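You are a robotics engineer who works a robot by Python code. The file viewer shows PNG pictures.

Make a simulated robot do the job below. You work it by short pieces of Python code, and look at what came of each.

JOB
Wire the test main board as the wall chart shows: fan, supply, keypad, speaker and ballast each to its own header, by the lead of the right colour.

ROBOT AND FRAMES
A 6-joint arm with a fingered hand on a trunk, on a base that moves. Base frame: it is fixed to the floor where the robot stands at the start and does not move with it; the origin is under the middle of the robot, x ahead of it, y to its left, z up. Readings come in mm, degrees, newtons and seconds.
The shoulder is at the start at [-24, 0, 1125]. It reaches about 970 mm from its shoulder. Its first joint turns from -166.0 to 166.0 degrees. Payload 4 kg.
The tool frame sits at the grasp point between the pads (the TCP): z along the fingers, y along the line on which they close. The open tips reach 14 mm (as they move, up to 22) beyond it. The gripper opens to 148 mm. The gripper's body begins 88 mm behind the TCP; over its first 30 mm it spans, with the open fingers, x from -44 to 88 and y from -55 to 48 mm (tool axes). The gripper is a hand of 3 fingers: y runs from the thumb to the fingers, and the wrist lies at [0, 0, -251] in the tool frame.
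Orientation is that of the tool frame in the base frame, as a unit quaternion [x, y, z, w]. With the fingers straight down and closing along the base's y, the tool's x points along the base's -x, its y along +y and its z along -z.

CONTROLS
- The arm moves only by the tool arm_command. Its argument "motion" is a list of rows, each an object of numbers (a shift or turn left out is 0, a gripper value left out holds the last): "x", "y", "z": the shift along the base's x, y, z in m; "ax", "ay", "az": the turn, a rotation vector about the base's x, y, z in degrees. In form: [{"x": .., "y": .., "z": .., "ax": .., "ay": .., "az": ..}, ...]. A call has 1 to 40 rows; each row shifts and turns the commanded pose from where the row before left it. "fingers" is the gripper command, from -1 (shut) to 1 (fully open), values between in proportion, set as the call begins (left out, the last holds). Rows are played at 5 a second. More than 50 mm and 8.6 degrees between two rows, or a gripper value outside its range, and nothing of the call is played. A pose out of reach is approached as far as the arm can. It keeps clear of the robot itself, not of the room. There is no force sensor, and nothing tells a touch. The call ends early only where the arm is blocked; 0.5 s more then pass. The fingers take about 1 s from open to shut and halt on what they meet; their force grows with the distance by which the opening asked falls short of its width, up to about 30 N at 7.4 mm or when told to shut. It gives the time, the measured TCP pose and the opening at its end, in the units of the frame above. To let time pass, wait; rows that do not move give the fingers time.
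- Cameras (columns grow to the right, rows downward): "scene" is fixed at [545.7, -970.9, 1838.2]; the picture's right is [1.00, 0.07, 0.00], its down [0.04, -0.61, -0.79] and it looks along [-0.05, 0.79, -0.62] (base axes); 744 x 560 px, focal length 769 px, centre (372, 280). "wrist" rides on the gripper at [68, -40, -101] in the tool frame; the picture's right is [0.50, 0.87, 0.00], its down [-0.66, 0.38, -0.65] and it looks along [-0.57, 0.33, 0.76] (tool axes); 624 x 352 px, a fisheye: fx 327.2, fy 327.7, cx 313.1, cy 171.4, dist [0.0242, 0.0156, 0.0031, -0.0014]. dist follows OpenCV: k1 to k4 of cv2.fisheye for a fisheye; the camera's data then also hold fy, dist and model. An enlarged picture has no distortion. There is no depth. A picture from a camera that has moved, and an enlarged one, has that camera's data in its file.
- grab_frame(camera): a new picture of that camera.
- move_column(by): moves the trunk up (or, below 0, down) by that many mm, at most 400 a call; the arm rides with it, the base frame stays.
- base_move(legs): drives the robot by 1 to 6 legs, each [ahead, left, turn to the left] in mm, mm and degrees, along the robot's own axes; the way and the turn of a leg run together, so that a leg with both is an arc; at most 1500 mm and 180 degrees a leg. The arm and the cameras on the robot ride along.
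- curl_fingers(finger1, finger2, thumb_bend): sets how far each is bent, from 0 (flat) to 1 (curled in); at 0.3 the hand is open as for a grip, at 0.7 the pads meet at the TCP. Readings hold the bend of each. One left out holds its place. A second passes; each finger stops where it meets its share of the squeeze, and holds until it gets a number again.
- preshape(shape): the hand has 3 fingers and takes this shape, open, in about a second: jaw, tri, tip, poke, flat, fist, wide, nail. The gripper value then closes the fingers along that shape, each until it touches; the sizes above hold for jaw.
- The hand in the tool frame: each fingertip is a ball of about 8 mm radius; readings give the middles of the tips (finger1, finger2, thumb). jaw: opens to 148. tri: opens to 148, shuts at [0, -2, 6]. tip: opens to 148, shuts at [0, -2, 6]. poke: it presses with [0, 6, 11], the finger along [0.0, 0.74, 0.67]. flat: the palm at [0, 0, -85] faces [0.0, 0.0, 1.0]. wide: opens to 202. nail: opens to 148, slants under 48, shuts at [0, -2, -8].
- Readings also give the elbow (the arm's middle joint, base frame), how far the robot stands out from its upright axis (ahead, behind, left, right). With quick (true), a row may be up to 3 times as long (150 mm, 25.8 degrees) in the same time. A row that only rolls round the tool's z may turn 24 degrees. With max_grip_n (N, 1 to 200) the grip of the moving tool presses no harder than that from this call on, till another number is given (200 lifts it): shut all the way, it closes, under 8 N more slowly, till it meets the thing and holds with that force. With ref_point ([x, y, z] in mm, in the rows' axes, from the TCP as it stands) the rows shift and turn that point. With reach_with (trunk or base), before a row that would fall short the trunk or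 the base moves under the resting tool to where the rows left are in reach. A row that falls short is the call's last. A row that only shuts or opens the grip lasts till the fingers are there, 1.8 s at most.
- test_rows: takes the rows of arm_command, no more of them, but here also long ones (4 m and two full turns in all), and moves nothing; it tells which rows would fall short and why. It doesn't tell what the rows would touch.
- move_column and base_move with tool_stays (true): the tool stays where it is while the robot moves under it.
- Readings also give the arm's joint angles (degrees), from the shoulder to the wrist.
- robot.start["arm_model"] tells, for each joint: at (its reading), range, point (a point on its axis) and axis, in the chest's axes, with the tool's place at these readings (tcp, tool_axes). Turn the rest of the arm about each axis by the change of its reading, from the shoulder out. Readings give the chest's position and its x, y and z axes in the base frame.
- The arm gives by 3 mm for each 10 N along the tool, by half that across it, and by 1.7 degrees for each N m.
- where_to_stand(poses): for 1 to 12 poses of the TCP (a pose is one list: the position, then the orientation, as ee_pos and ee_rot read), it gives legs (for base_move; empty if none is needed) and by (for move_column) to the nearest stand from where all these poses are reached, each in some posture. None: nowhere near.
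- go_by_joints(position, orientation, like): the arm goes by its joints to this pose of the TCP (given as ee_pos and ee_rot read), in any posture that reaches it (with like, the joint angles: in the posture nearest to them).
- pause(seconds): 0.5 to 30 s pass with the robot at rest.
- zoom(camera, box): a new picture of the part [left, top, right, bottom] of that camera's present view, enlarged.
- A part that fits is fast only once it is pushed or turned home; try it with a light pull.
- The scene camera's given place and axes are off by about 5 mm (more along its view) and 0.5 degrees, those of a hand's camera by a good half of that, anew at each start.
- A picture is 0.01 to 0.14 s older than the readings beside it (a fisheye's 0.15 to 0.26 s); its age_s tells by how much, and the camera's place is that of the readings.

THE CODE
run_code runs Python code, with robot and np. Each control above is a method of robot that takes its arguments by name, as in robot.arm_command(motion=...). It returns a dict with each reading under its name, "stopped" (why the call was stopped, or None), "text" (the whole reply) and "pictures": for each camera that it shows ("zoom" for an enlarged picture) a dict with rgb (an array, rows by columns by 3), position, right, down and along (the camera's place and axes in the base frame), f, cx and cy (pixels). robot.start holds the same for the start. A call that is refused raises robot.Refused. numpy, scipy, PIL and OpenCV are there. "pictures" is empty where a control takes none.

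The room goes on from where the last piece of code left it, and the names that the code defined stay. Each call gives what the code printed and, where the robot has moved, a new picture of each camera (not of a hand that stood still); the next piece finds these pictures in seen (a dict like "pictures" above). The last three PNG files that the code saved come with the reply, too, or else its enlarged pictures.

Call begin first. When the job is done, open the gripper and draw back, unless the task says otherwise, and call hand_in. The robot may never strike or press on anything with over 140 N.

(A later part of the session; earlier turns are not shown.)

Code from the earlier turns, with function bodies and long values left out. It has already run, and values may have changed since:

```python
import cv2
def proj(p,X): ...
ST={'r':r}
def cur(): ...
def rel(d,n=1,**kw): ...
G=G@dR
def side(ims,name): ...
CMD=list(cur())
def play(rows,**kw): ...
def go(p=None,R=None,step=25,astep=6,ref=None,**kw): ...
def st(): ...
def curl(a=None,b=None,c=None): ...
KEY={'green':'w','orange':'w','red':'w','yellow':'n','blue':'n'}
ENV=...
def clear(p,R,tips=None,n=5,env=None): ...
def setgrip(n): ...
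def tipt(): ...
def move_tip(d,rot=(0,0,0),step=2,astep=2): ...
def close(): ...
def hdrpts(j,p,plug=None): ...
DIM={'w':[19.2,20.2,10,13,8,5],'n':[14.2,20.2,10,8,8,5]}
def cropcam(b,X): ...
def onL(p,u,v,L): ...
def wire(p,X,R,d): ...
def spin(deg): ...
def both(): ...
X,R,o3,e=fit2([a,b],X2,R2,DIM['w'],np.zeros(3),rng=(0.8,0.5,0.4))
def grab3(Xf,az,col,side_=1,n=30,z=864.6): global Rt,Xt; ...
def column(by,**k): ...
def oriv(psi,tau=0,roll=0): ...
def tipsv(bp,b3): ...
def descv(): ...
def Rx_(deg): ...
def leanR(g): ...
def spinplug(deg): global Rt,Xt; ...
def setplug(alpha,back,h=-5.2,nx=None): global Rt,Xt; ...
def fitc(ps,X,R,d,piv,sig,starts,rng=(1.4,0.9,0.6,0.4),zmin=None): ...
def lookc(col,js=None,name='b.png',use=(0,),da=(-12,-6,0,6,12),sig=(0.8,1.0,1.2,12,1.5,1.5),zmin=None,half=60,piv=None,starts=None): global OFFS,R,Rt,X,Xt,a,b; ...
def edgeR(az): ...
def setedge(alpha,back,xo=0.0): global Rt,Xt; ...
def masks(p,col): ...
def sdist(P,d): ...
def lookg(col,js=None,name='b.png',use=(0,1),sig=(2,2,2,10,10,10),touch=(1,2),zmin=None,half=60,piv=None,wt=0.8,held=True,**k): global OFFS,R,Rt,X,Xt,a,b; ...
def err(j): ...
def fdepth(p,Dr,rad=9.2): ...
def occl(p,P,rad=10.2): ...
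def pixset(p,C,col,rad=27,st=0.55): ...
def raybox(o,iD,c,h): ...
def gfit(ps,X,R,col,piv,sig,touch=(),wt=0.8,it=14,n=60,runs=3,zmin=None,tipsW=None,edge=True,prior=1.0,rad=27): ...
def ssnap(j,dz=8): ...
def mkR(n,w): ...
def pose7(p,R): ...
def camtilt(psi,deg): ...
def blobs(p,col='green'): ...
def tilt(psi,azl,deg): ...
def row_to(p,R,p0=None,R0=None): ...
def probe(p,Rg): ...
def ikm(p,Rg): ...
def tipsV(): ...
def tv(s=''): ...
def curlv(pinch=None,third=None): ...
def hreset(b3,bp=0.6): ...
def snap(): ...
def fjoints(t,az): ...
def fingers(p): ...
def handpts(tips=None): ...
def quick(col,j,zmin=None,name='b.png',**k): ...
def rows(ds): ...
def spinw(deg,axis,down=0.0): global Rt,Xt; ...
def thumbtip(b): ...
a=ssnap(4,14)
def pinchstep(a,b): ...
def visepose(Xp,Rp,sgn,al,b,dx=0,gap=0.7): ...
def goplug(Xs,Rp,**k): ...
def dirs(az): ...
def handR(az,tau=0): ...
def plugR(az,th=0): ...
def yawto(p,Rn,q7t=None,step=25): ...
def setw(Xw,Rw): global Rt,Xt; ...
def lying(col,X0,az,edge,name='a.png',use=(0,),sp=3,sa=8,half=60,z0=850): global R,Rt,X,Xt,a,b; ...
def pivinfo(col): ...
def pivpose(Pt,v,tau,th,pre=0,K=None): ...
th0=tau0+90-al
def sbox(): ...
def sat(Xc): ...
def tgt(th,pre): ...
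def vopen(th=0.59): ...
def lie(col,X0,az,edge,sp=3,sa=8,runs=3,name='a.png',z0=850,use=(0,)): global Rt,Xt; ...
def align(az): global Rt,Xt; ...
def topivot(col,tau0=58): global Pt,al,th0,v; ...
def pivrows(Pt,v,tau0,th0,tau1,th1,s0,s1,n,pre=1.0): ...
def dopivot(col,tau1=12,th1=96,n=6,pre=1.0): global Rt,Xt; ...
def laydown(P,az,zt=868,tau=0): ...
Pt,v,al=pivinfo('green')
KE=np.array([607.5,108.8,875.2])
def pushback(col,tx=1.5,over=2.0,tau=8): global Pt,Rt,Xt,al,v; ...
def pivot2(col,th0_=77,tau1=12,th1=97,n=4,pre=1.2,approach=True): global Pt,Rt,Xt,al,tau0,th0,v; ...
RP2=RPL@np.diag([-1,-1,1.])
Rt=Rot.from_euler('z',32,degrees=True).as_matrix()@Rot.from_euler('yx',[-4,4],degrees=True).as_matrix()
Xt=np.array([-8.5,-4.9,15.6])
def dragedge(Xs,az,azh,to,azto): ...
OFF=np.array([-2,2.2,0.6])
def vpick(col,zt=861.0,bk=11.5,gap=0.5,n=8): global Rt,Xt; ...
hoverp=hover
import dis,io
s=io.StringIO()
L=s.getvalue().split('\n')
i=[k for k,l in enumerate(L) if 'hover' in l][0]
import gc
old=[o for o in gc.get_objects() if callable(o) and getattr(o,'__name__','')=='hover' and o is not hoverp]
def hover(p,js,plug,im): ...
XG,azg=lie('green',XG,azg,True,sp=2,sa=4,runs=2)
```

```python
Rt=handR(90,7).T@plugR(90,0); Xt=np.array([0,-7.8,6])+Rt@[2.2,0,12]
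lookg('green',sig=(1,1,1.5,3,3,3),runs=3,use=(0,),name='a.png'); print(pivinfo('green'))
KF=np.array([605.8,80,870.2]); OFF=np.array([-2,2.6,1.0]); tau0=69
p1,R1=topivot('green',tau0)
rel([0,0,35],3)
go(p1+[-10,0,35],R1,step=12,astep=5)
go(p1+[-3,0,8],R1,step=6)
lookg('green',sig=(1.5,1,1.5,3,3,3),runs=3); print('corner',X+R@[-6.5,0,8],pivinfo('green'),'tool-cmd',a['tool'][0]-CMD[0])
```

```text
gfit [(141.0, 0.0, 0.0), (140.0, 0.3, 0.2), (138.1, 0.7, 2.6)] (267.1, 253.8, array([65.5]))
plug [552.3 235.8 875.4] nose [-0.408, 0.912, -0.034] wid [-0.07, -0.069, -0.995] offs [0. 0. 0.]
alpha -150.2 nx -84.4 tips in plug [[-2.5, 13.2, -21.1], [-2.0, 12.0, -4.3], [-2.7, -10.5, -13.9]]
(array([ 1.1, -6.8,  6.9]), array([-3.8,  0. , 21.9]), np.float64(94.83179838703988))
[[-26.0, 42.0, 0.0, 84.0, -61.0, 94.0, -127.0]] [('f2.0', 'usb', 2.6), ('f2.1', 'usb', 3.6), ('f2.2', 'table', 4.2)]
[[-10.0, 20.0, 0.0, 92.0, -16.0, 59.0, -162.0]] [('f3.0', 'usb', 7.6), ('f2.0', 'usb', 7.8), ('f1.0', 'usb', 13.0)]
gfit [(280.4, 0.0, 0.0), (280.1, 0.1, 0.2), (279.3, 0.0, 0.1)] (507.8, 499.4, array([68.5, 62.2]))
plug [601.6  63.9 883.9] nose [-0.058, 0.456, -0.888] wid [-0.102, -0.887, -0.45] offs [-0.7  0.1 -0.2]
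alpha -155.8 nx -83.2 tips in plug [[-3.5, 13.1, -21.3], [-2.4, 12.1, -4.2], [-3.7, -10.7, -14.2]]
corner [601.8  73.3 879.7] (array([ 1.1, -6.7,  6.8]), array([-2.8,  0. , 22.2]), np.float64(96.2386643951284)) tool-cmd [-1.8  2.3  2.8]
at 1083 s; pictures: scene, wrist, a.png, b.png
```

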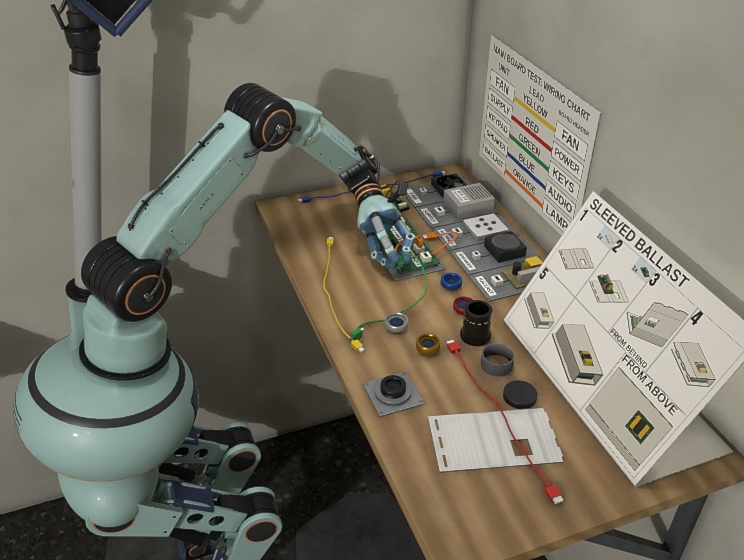

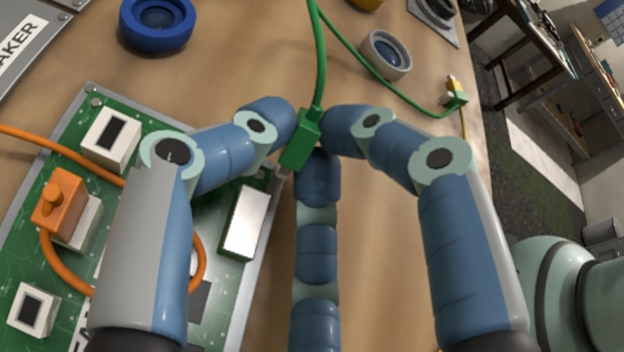

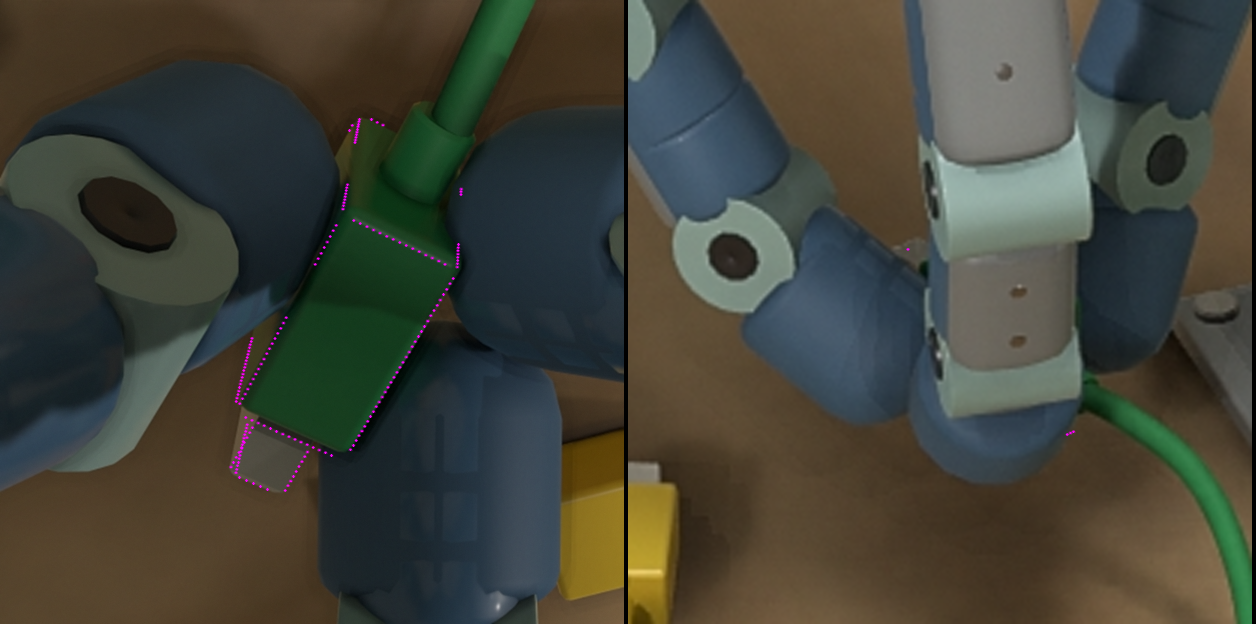

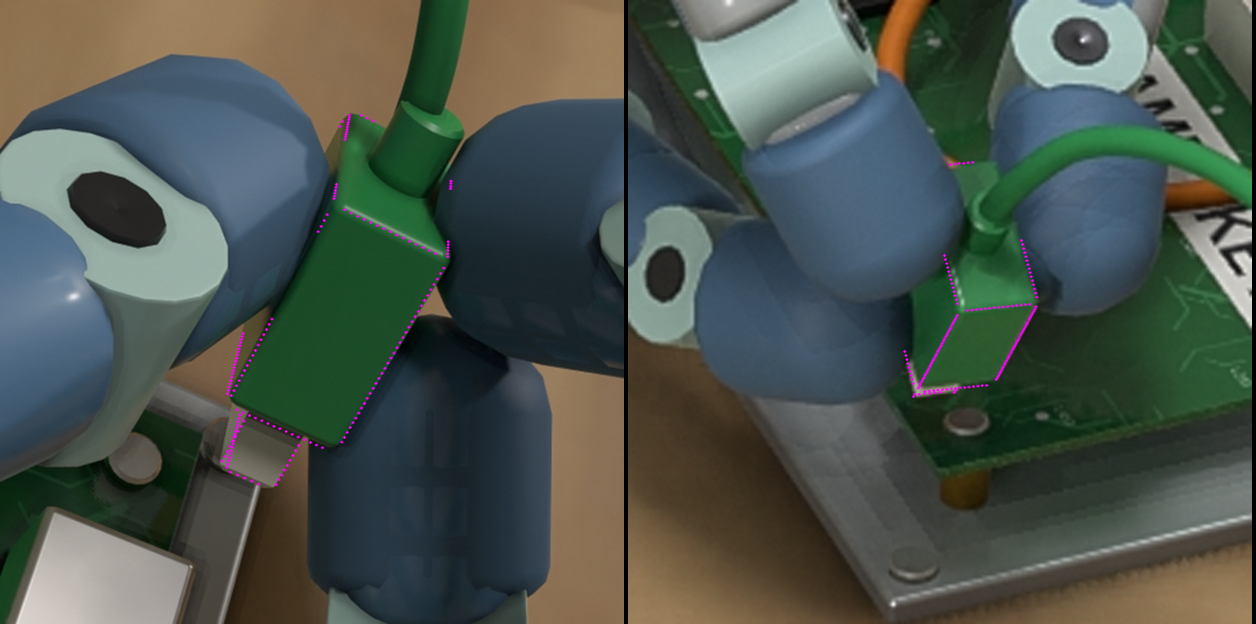

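```python
def pivot(col,tau0_,tau1,th1,n=4,pre=1.2,approach=False,F=5):
    global Xt,Rt,Pt,v,al,tau0,th0
    setgrip(F)
    Pt,v,al=pivinfo(col); tau0=tau0_; th0=tau0+90-al; tw=DIM[KEY[col]][3]
    p1,R1=pivpose(Pt,v,tau0,th0,-5,KF-OFF)
    if approach: go(p1+[-3,0,22],R1,step=10,astep=5)
    go(p1,R1,step=4); go(*pivpose(Pt,v,tau0,th0,-1.5,KF-OFF),step=2); ims=[sbox(),snap()]
    rw=pivrows(Pt,v,tau0,th0,tau1,th1,0,1,n,pre)
    play(rw+[{}]+rows([[0,-5,0]])); ims+=[sbox(),snap()]; side(ims,'a.png'); rel([-1,0,16],2)
    Rt=handR(90,tau1).T@plugR(90,th1-3); Xt=Pt-Rt@(np.array([-tw/2,0,8])-v+[-1.5,0,0])
    lookg(col,sig=(2,1.5,2,5,7,5),runs=3); Pt,v,al=pivinfo(col); print(Pt,v,al); st()
OFF=np.array([-2,2.6,1.5])
pivot('green',69,42,88)
```

```text
gfit [(187.6, 0.0, 0.0), (185.4, 0.7, 1.4), (184.9, 0.3, 2.0)] (307.3, 296.9, array([39.7, 60.7]))
plug [603.6  66.4 895.2] nose [-0.113, -0.081, -0.99] wid [-0.106, -0.99, 0.093] offs [-0.2  0.3  0.2]
alpha -8.0 nx -37.2 tips in plug [[4.7, 11.3, -16.6], [-10.7, 13.3, -8.0], [-5.6, -8.3, -13.0]]
[-0.3 -6.6  5.9] [-0.9  0.  21. ] 37.48003125531631
t 1088.1 p [599.2  77.  911.9] -cmd [-1.   2.7  0.7] [-0.   0.2  0.4] q [-21.6, 27.5, 0.0, 88.2, -44.1, 77.2, -139.6] tips [[9.9, 5.3, 7.4], [-7.6, 6.5, 4.7], [-0.1, -14.8, 7.2]] [0.68, 0.69, 0.68]
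at 1088 s; pictures: scene, wrist, a.png, b.png
```

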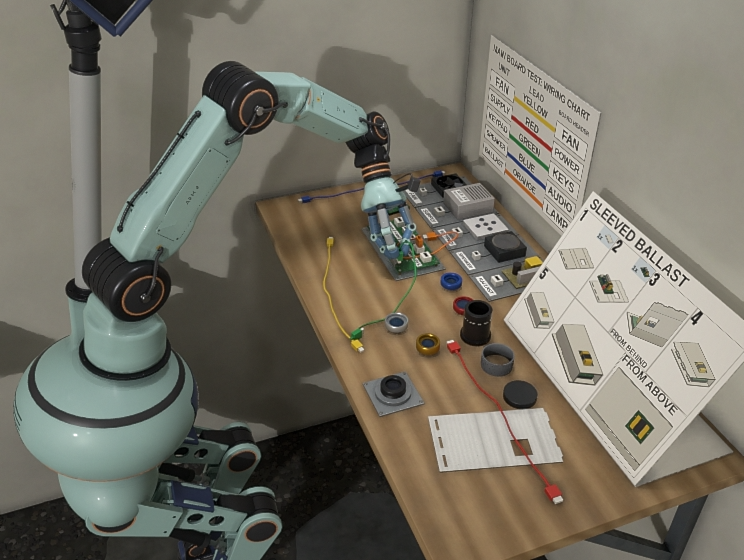

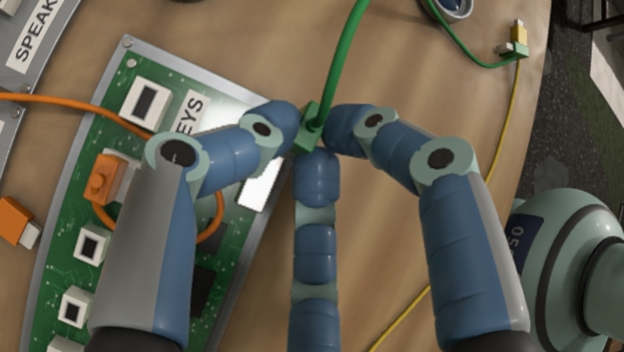

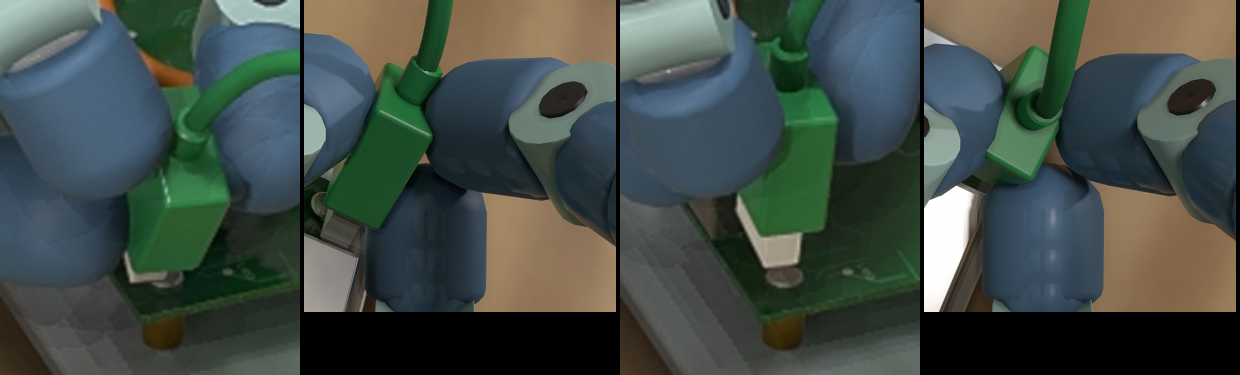

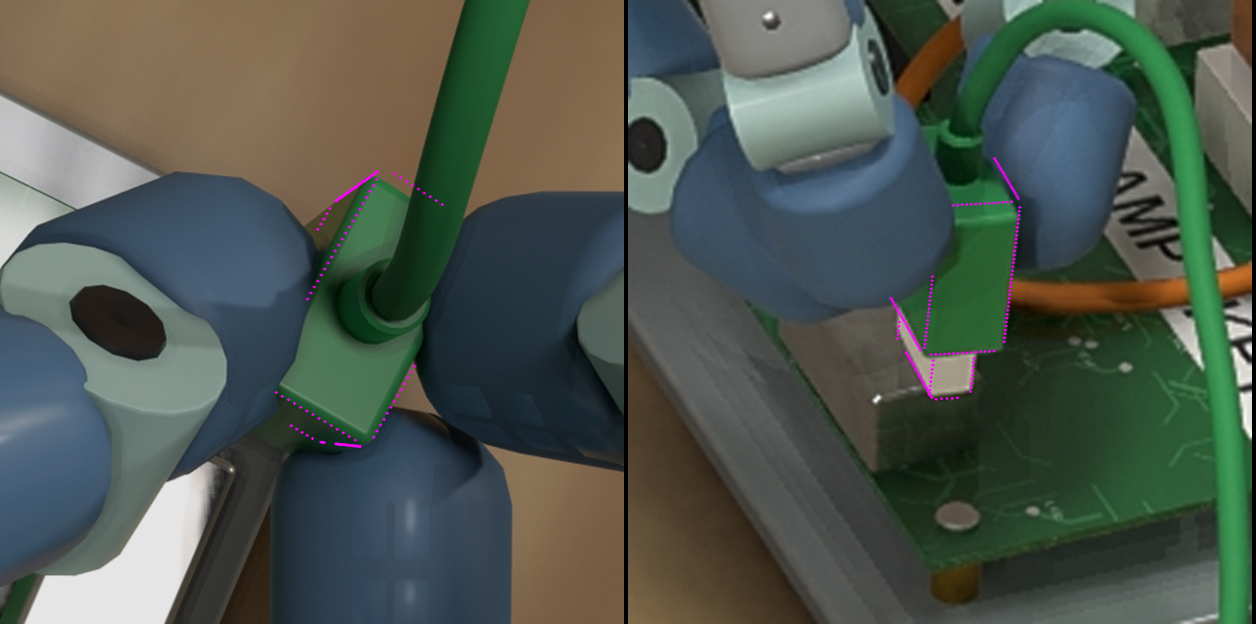

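```python
def midx():
    t=(tipsV()-Xt)@Rt; return (t[0]+t[1])/4+t[2]/2
def pushback(col,tx=0,over=1.7,tau=8,az=90,dz=0):
    global Xt,Rt,Pt,v,al
    m=midx(); Pt=Xt+Rt@[m[0],0,m[2]+dz]; al=pivinfo(col)[2]; hw=DIM[KEY[col]][0]/2; Tx=m[0]
    th=tau+90-al; Rp=plugR(az,th); Rh=handR(az,tau)
    def P(d): return KE-OFF-Rp[:,0]*d
    d0=hw-Tx; ok=ikm(P(d0)-Rh@Pt,Rh); print('th',th,'Tx',Tx,ok,clear(P(hw-tx)+OFF-Rh@Pt,Rh,n=3)); assert ok and ok[0][6]<0
    go(P(d0+4)+[0,0,16],Rh,ref=Pt,step=8,astep=5); go(P(d0+3),Rh,ref=Pt,step=4); ims=[sat(KE+[0,0,8]),snap()]
    go(P(hw-tx-over),Rh,ref=Pt,step=2); ims+=[sat(KE+[0,0,8]),snap()]
    go(P(d0+2),Rh,ref=Pt,step=4); rel([0,0,18],2); side(ims,'a.png')
    Xt=Xt-Rt[:,0]*(tx-Tx)
OFF=np.array([-2,2.6,0.8]); pushback('green',tau=-2,az=83,dz=2)
goplug(G[4]+[-25,0,36],RP2,step=10,astep=5)
lookg('green',js=[4],sig=(2,1.5,1.5,4,6,5),runs=3); print(pivinfo('green'),midx())
```

```text
th 50.51996874468369 Tx -4.30974280387843 [[-7.0, 20.0, 0.0, 93.0, 1.0, 56.0, -167.0]] [('f1.0', 'usb', -0.2), ('f3.0', 'usb', 2.0), ('f1.0', 'pcb', 11.0)]
camfix [-2.   0.5 -0.8] 58.1
gfit [(162.1, 0.0, 0.0), (161.2, 0.2, 0.5), (160.6, 0.1, 0.4)] (281.8, 269.5, array([38.4, 44.4]))
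plug [643.3  90.3 914.3] nose [0.04, 0.205, -0.978] wid [0.102, -0.974, -0.2] offs [ 0.6 -0.2  0.1]
alpha -3.8 nx -48.8 tips in plug [[7.9, 12.3, -19.7], [-5.3, 10.9, -7.8], [0.4, -7.2, -13.1]]
tip-slot [-29.    9.2  29.1] shoulder [-29.3   7.5  36.9] rot err [11.7 -2.9  5.6]
(array([-0.1, -6.2,  6.2]), array([-6.9,  0. , 21.1]), np.float64(48.82731227755091)) [  0.8   2.2 -13.4]
at 1097 s; pictures: scene, wrist, a.png, b.png
```

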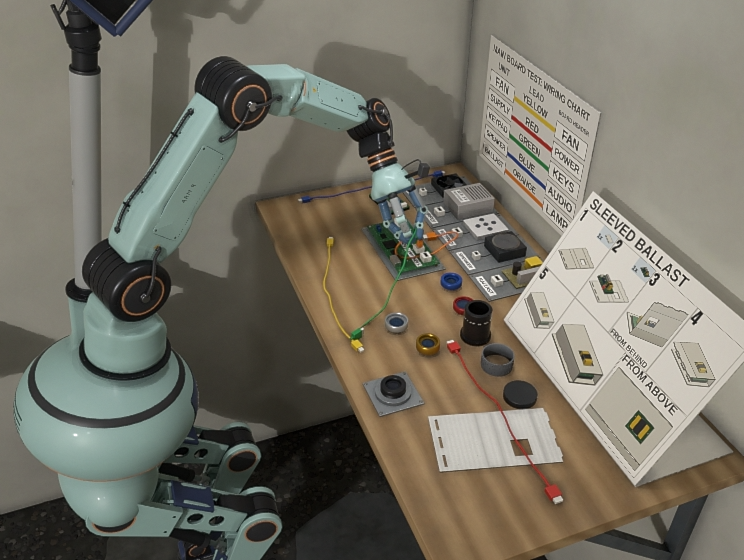

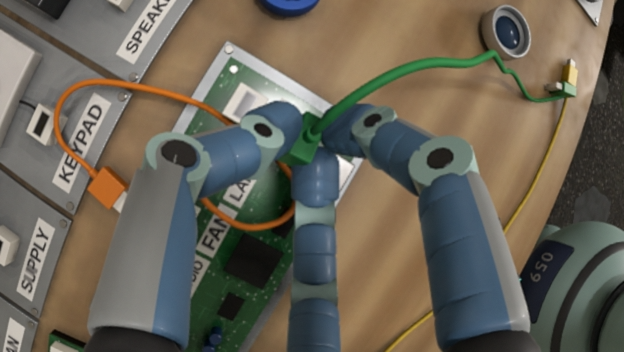

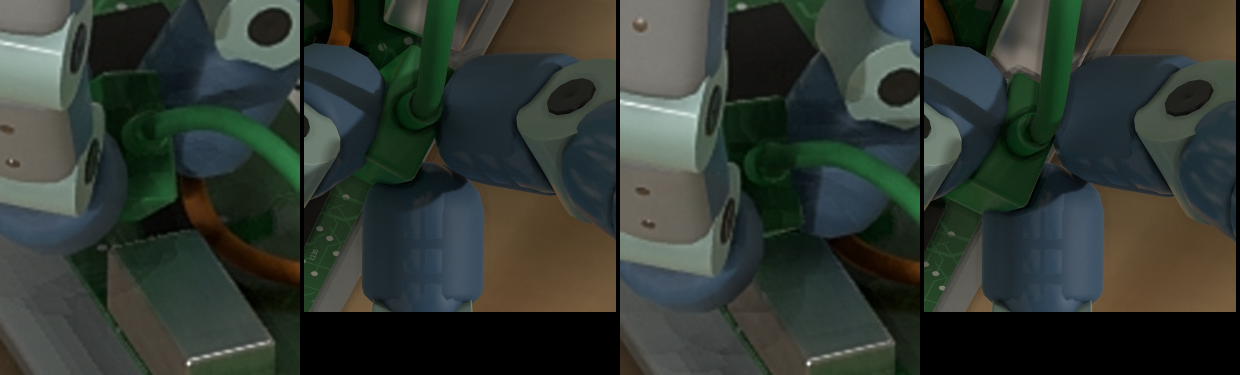

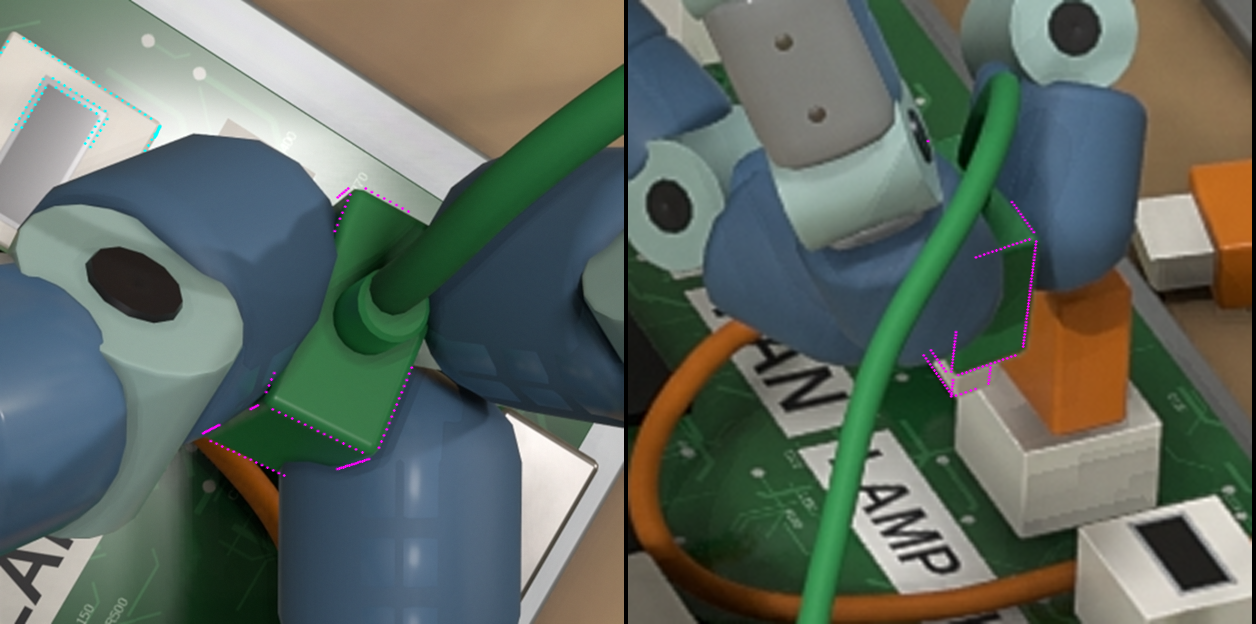

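```python
Rh=RP2@Rt.T; p=G[4]-Rh@Xt; print(ikm(p,Rh),clear(p,Rh,n=6))
goplug(G[4]+[-6,0,30]-OFF,RP2,step=6,astep=4)
goplug(G[4]+[0,0,17]-OFF,RP2,step=5)
lookg('green',js=[4],sig=(1.5,1.5,1.5,3,4,3),runs=3); print(midx())
```

```text
[[-22.0, 39.0, 0.0, 73.0, -51.0, 82.0, -140.0]] [('f2.0', 'h4', -0.8), ('f2.1', 'h3', 1.8), ('f2.0', 'h3', 2.9), ('f3.0', 'h4', 4.6), ('f2.1', 'p3', 5.2), ('f2.0', 'p3', 5.3)]
camfix [-2.2 -1.8  0.4] 26.5
gfit [(156.9, 0.0, 0.0), (155.0, 0.5, 2.1), (154.5, 0.5, 2.1)] (203.4, 192.9, array([46.1, 53.3]))
plug [670.6  82.1 895.5] nose [0.045, 0.003, -0.999] wid [0.009, -1.0, -0.002] offs [ 0.5 -0.1  0.2]
alpha 0.2 nx -48.6 tips in plug [[8.1, 11.8, -19.3], [-5.0, 10.9, -7.4], [0.7, -7.4, -11.9]]
tip-slot [-1.7 -0.7 10.1] shoulder [-2.  -0.7 18.1] rot err [ 0.1 -2.6  0.5]
[  1.1   2.  -12.6]
at 1099 s; pictures: scene, wrist, b.png
```

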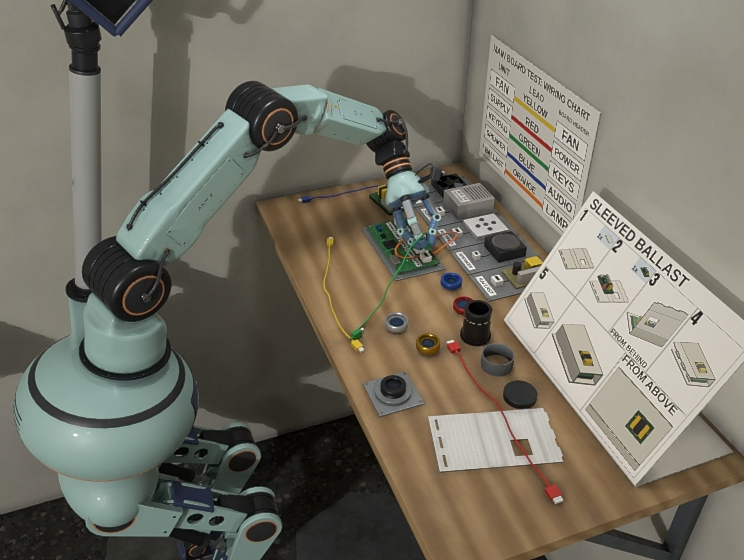

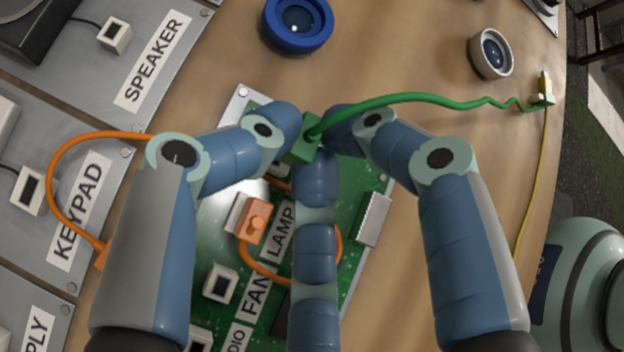

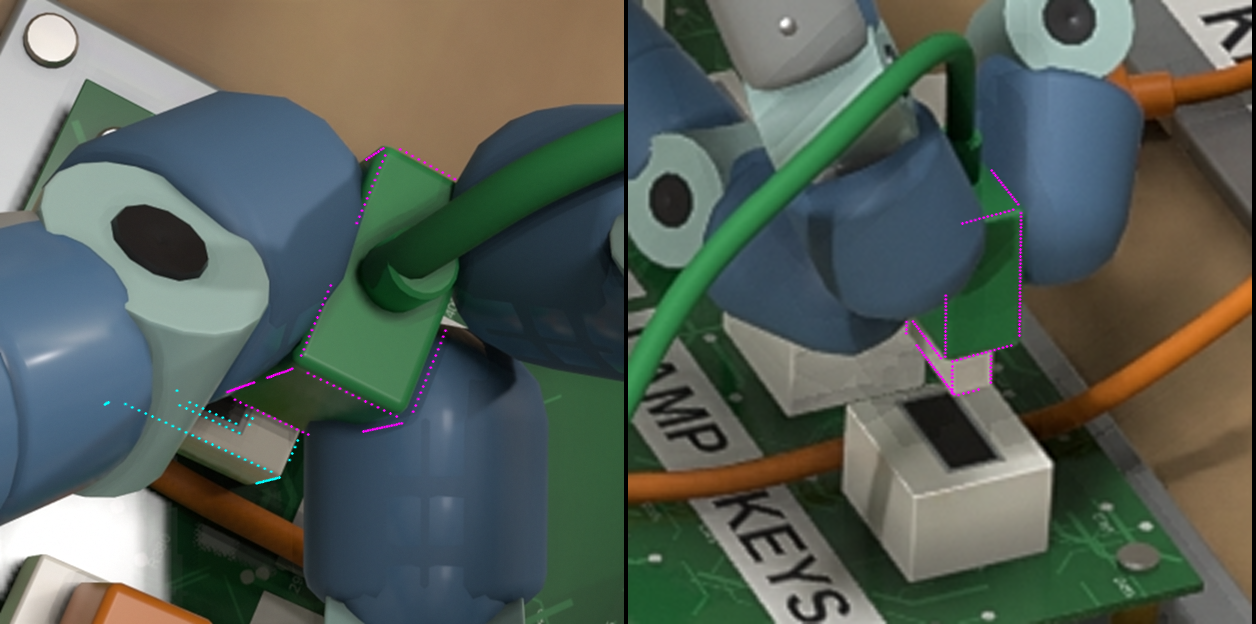

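```python
e,r=err(4); move_tip([-e[0]+1.5,-e[1],4-e[2]],rot=-r*0.6,step=3,astep=3)
setgrip(20); curl(None,None,0.75); st()
Xt=Xt+[0,2,0]
lookg('green',js=[4],sig=(1.2,1.5,1.2,3,3,3),runs=3); print(midx())
```

```text
t 1102.1 p [670.3  87.7 906.9] -cmd [-1.4  2.8  2.4] [-0.   0.1  0. ] q [-22.1, 39.9, 0.0, 69.5, -49.8, 84.9, -143.3] tips [[9.5, 9.0, 7.2], [-8.1, 9.2, 6.5], [0.2, -6.6, 5.1]] [0.67, 0.68, 0.7]
camfix [-1.3 -1.2  0.4] 21.0
gfit [(138.8, 0.0, 0.0), (138.6, 0.2, 1.7), (136.9, 0.3, 1.7)] (164.5, 161.9, array([38. , 52.9]))
plug [671.2  83.9 890.3] nose [0.115, 0.012, -0.993] wid [0.145, -0.989, 0.004] offs [ 0.1 -0.1 -0.1]
alpha 8.9 nx -49.1 tips in plug [[7.0, 9.9, -20.0], [-5.1, 10.0, -7.2], [1.1, -5.8, -12.7]]
tip-slot [-0.4  1.2  4.9] shoulder [-1.4  1.1 12.9] rot err [ 0.2 -6.6  8.3]
[  1.    2.1 -13.2]
at 1102 s; pictures: scene, wrist, b.png
```

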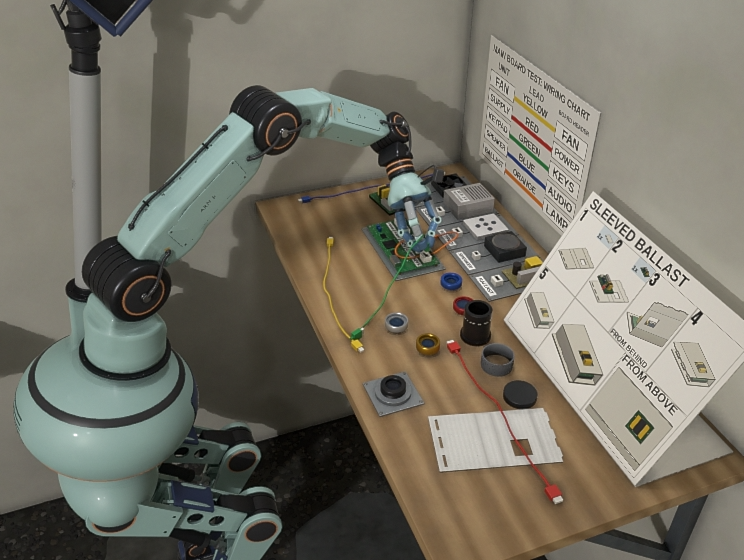

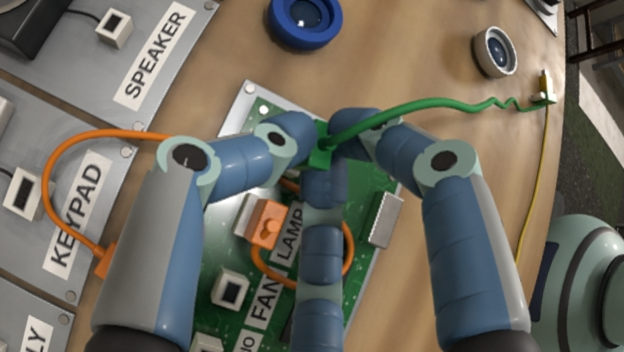

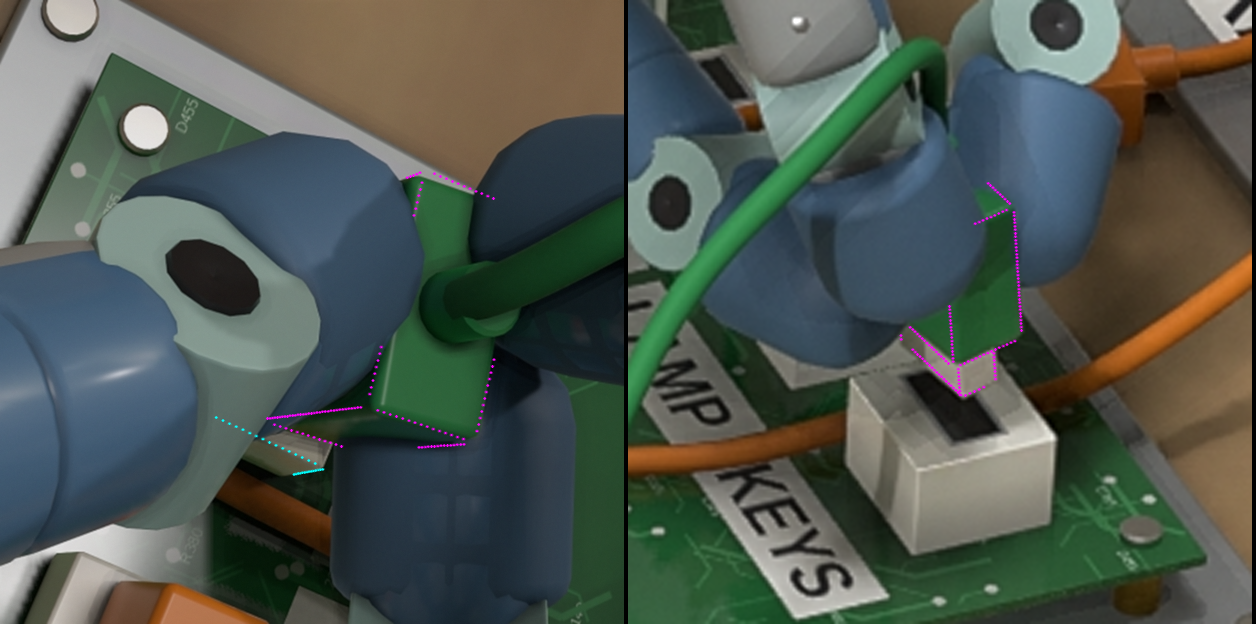

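```python
e,r=err(4); move_tip([-e[0],-e[1],2-e[2]],rot=-r,step=3,astep=4)
quick('green',4,runs=2)
e,r=err(4); move_tip([-e[0],-e[1],0.3-e[2]],rot=-r*0.5,step=3)
ims=[ssnap(4,12)]
rel([0,0,-2.2]); st(); ims.append(ssnap(4,12))
side(ims+[snap()],'a.png')
```

```text
camfix [-0.3 -0.8  0.2] 20.9
gfit [(143.3, 0.0, 0.0), (141.7, 0.4, 2.6)] (173.7, 165.1, array([37.8, 56.5]))
plug [672.4  82.9 887. ] nose [-0.045, -0.034, -0.998] wid [0.006, -0.999, 0.034] offs [-0.4  0.1 -0.1]
alpha 5.4 nx -46.9 tips in plug [[6.6, 9.7, -19.9], [-4.8, 10.3, -8.4], [1.2, -5.3, -13.4]]
tip-slot [-0.6 -0.2  1.6] shoulder [-0.3  0.1  9.6] rot err [-2.   2.6  0.3]
t 1104.4 p [674.5  87.4 901.5] -cmd [-1.1  3.5  3.1] [0.2 0.4 0.3] q [-20.1, 47.8, 0.0, 54.0, -44.0, 96.1, -149.0] tips [[9.1, 8.1, 6.4], [-7.1, 9.2, 6.1], [0.2, -6.6, 5.1]] [0.68, 0.69, 0.7]
at 1104 s; pictures: scene, wrist, b.png, a.png
```

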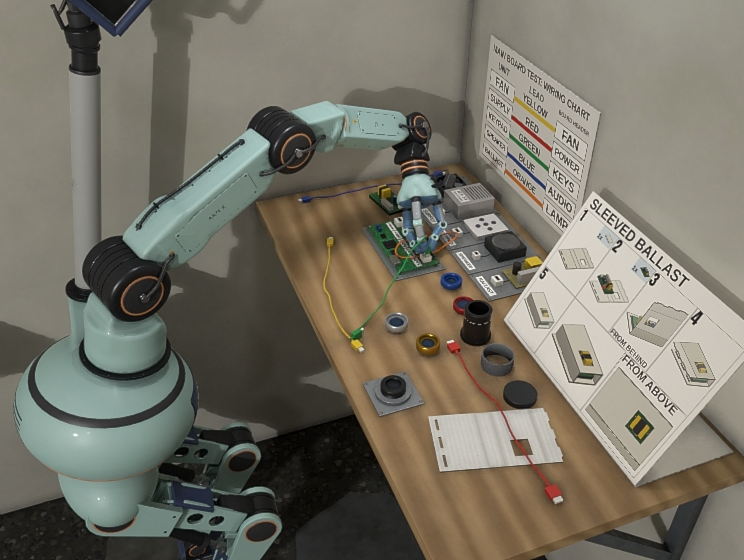

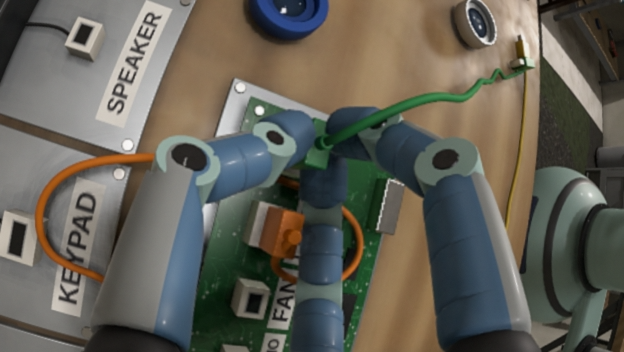

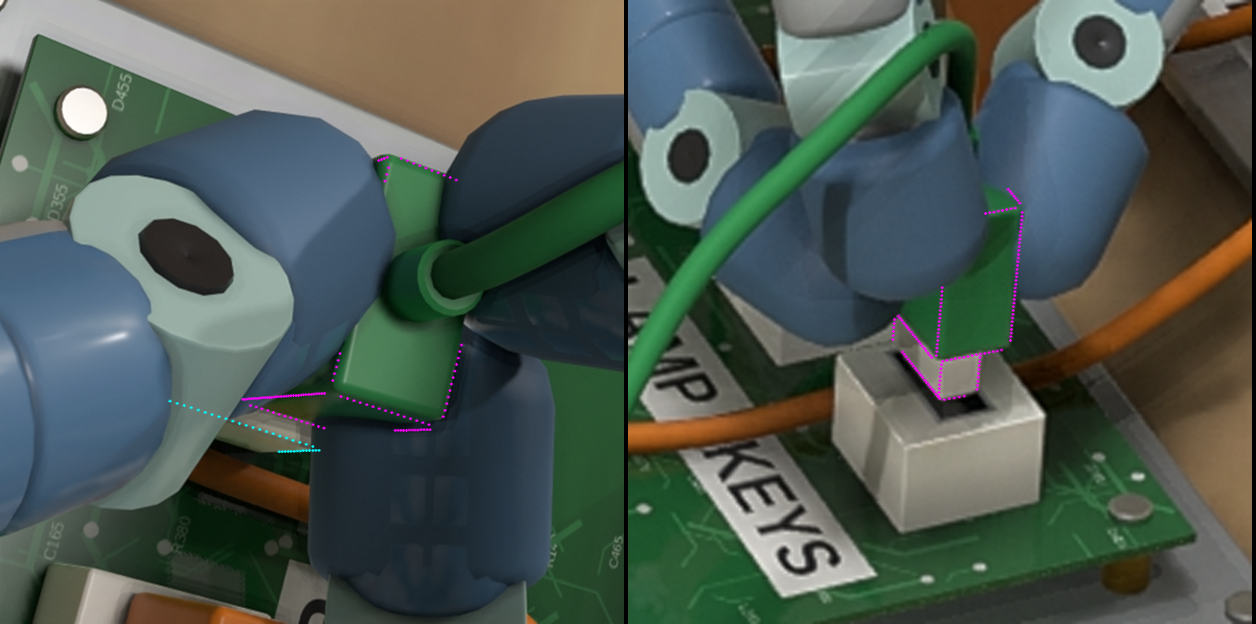

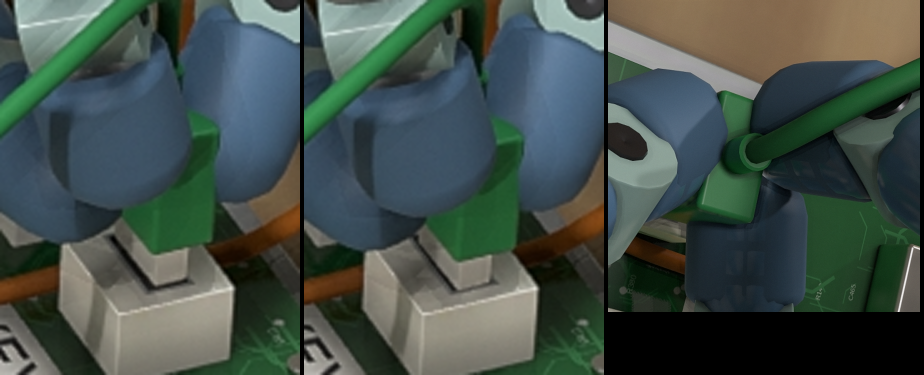

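```python
ims=[]
rel([-0.6,0,-0.5]); 
for k in range(4):
    rel([0,0,-2.2]); ims.append(ssnap(4,12)); print(cur()[0]-CMD[0],cur()[0][2])
side(ims,'a.png')
```

```text
[-2.3  3.2  3.1] 898.8
[-1.1  2.9  3.8] 897.3
[-1.1  3.3  5. ] 896.3
[-2.5  3.1  3.9] 893.0
at 1107 s; pictures: scene, wrist, a.png
```

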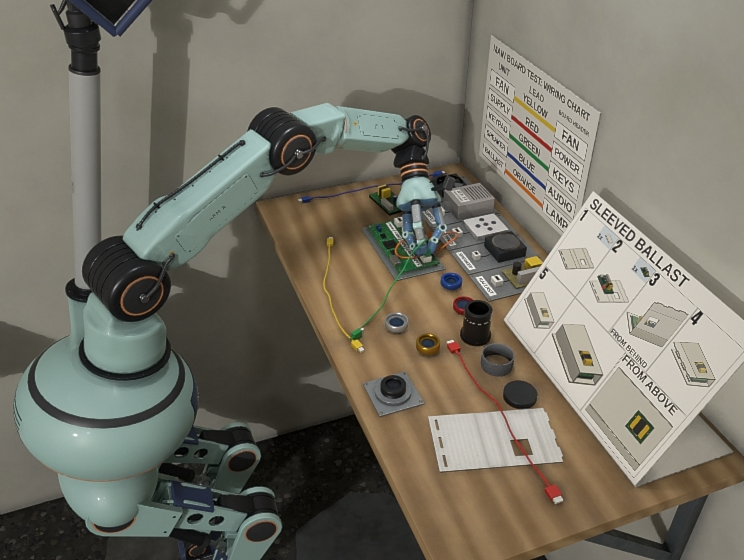

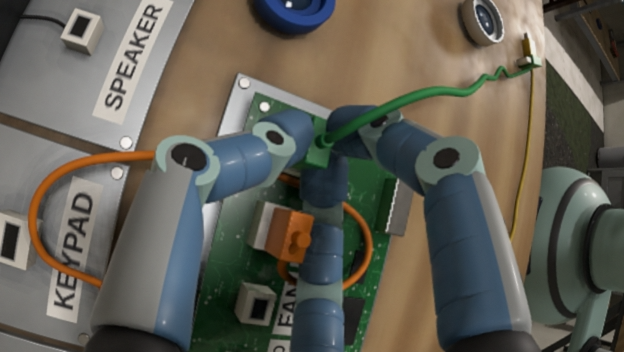

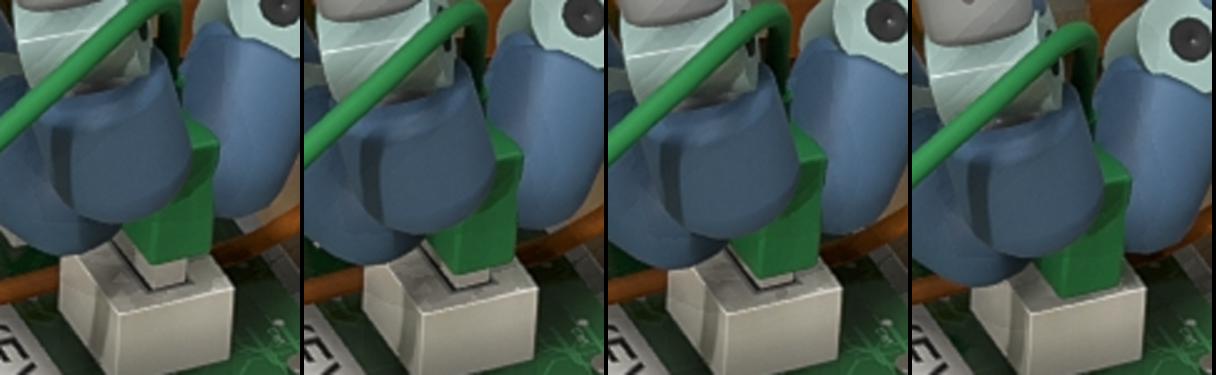

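```python
def finish(col,j,extra=2.5,pull=3.0):
    ims=[]
    rel([0,0,-extra]); ims.append(ssnap(j,12)); d=(cur()[0]-CMD[0])[2]; print('load',d)
    up=extra+2.0; rel([0,0,up],2); ims.append(ssnap(j,12)); print(cur()[0]-CMD[0])
    rel([0,0,pull]); ims.append(ssnap(j,12)); print(cur()[0]-CMD[0]); rel([0,0,-pull-1.0])
    curl(None,None,0.62); go(CMD[0]+CMD[1][:,1]*2.0,None); go(CMD[0]-CMD[1][:,2]*22+[0,0,14],None,step=7); ims.append(ssnap(j,12)); side(ims,'a.png')
    seated(col,j)
def seated(col,j):
    setw(G[j],RP2); lookg(col,js=[j],sig=(1,1,1,3,3,3),runs=2,held=False)
finish('green',4)
```

```text
load 5.271166337999148
[-1.   3.7  1.2]
[-1.   3.2 -0.2]
camfix [0. 0. 0.] 0
gfit [(296.9, 0.0, 0.0), (281.3, 0.9, 2.6)] (540.3, 521.2, array([55.1, 86.9]))
plug [674.1  82.  877.3] nose [-0.064, 0.025, -0.998] wid [-0.016, -1.0, -0.024] offs [-0.5  0.4  0.2]
alpha 1.6 nx -49.1 tips in plug [[-14.2, 7.6, -48.4], [-24.0, 3.5, -34.7], [-15.3, -18.6, -39.4]]
tip-slot [ 1.  -0.6 -8. ] shoulder [ 1.5 -0.8 -0.1] rot err [ 1.4  3.7 -0.9]
at 1112 s; pictures: scene, wrist, a.png, b.png
```

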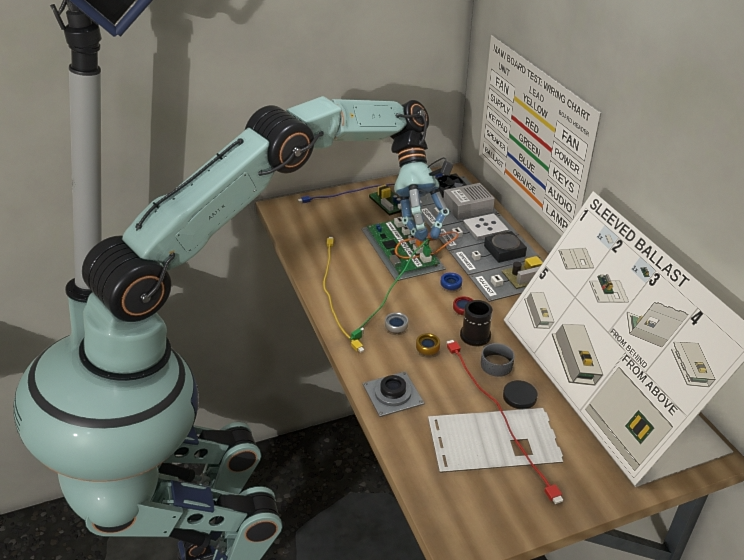

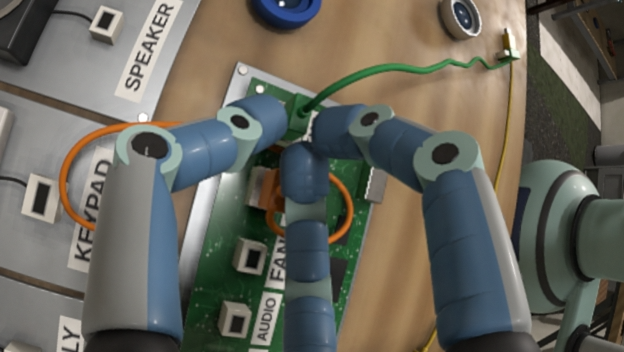

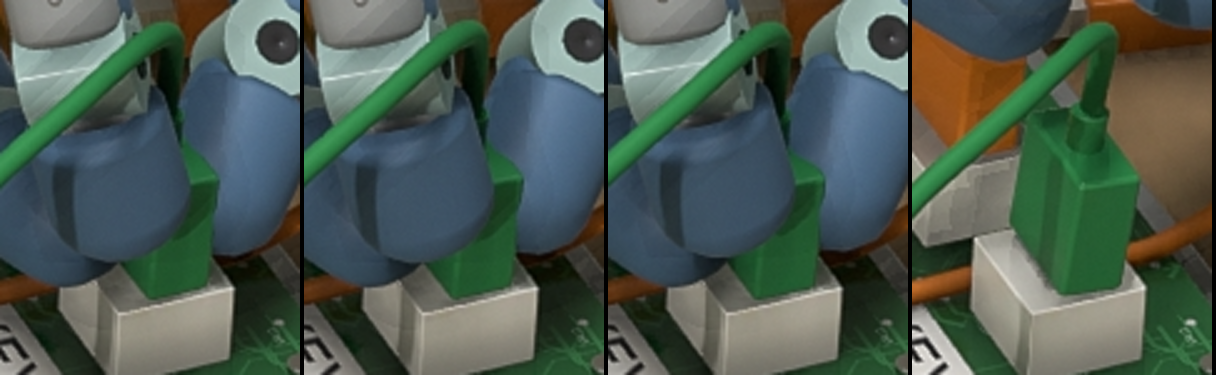

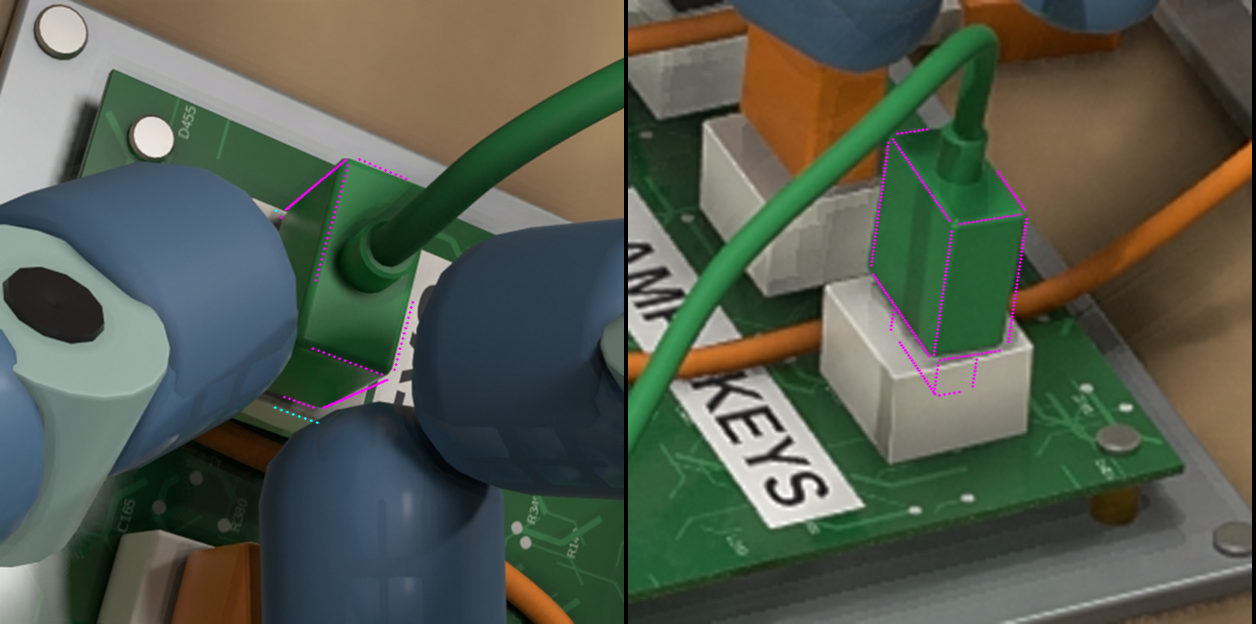

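```python
ENV['p4']=(G[4][0]-5,G[4][0]+5,G[4][1]-9.6,G[4][1]+9.6,898)
go(CMD[0]+[-30,20,45],None,step=12)
go([540,220,960],handR(82),step=20,astep=6); vopen(0.57)
hoverp('yellow',np.array([512,243,855.]),80,h=888,lat=6)
XY,azy=lie('yellow',[512,243],80,False,sp=4,sa=8)
```

```text
[0.69, 0.7, 0.56] [[7.1, 5.1, 6.1], [-7.9, 3.6, 5.1], [-0.3, -33.7, 5.9]]
gfit [(209.1, 0.0, 0.0), (209.0, 0.0, 0.2), (208.9, 0.0, 0.1)] (371.7, 382.1, array([97.4]))
plug [510.4 238.3 852.9] nose [0.39, 0.921, 0.008] wid [0.921, -0.39, -0.021] offs [0. 0. 0.]
alpha 92.8 nx -76.7 tips in plug [[-9.1, -29.1, -12.8], [-11.1, -29.9, 2.1], [26.9, -29.9, 3.3]]
az 67.1 in tool [-3.7 -6.2 35.2] tool-cmd [-2.7  4.2  0.9]
at 1120 s; pictures: scene, wrist, a.png
```

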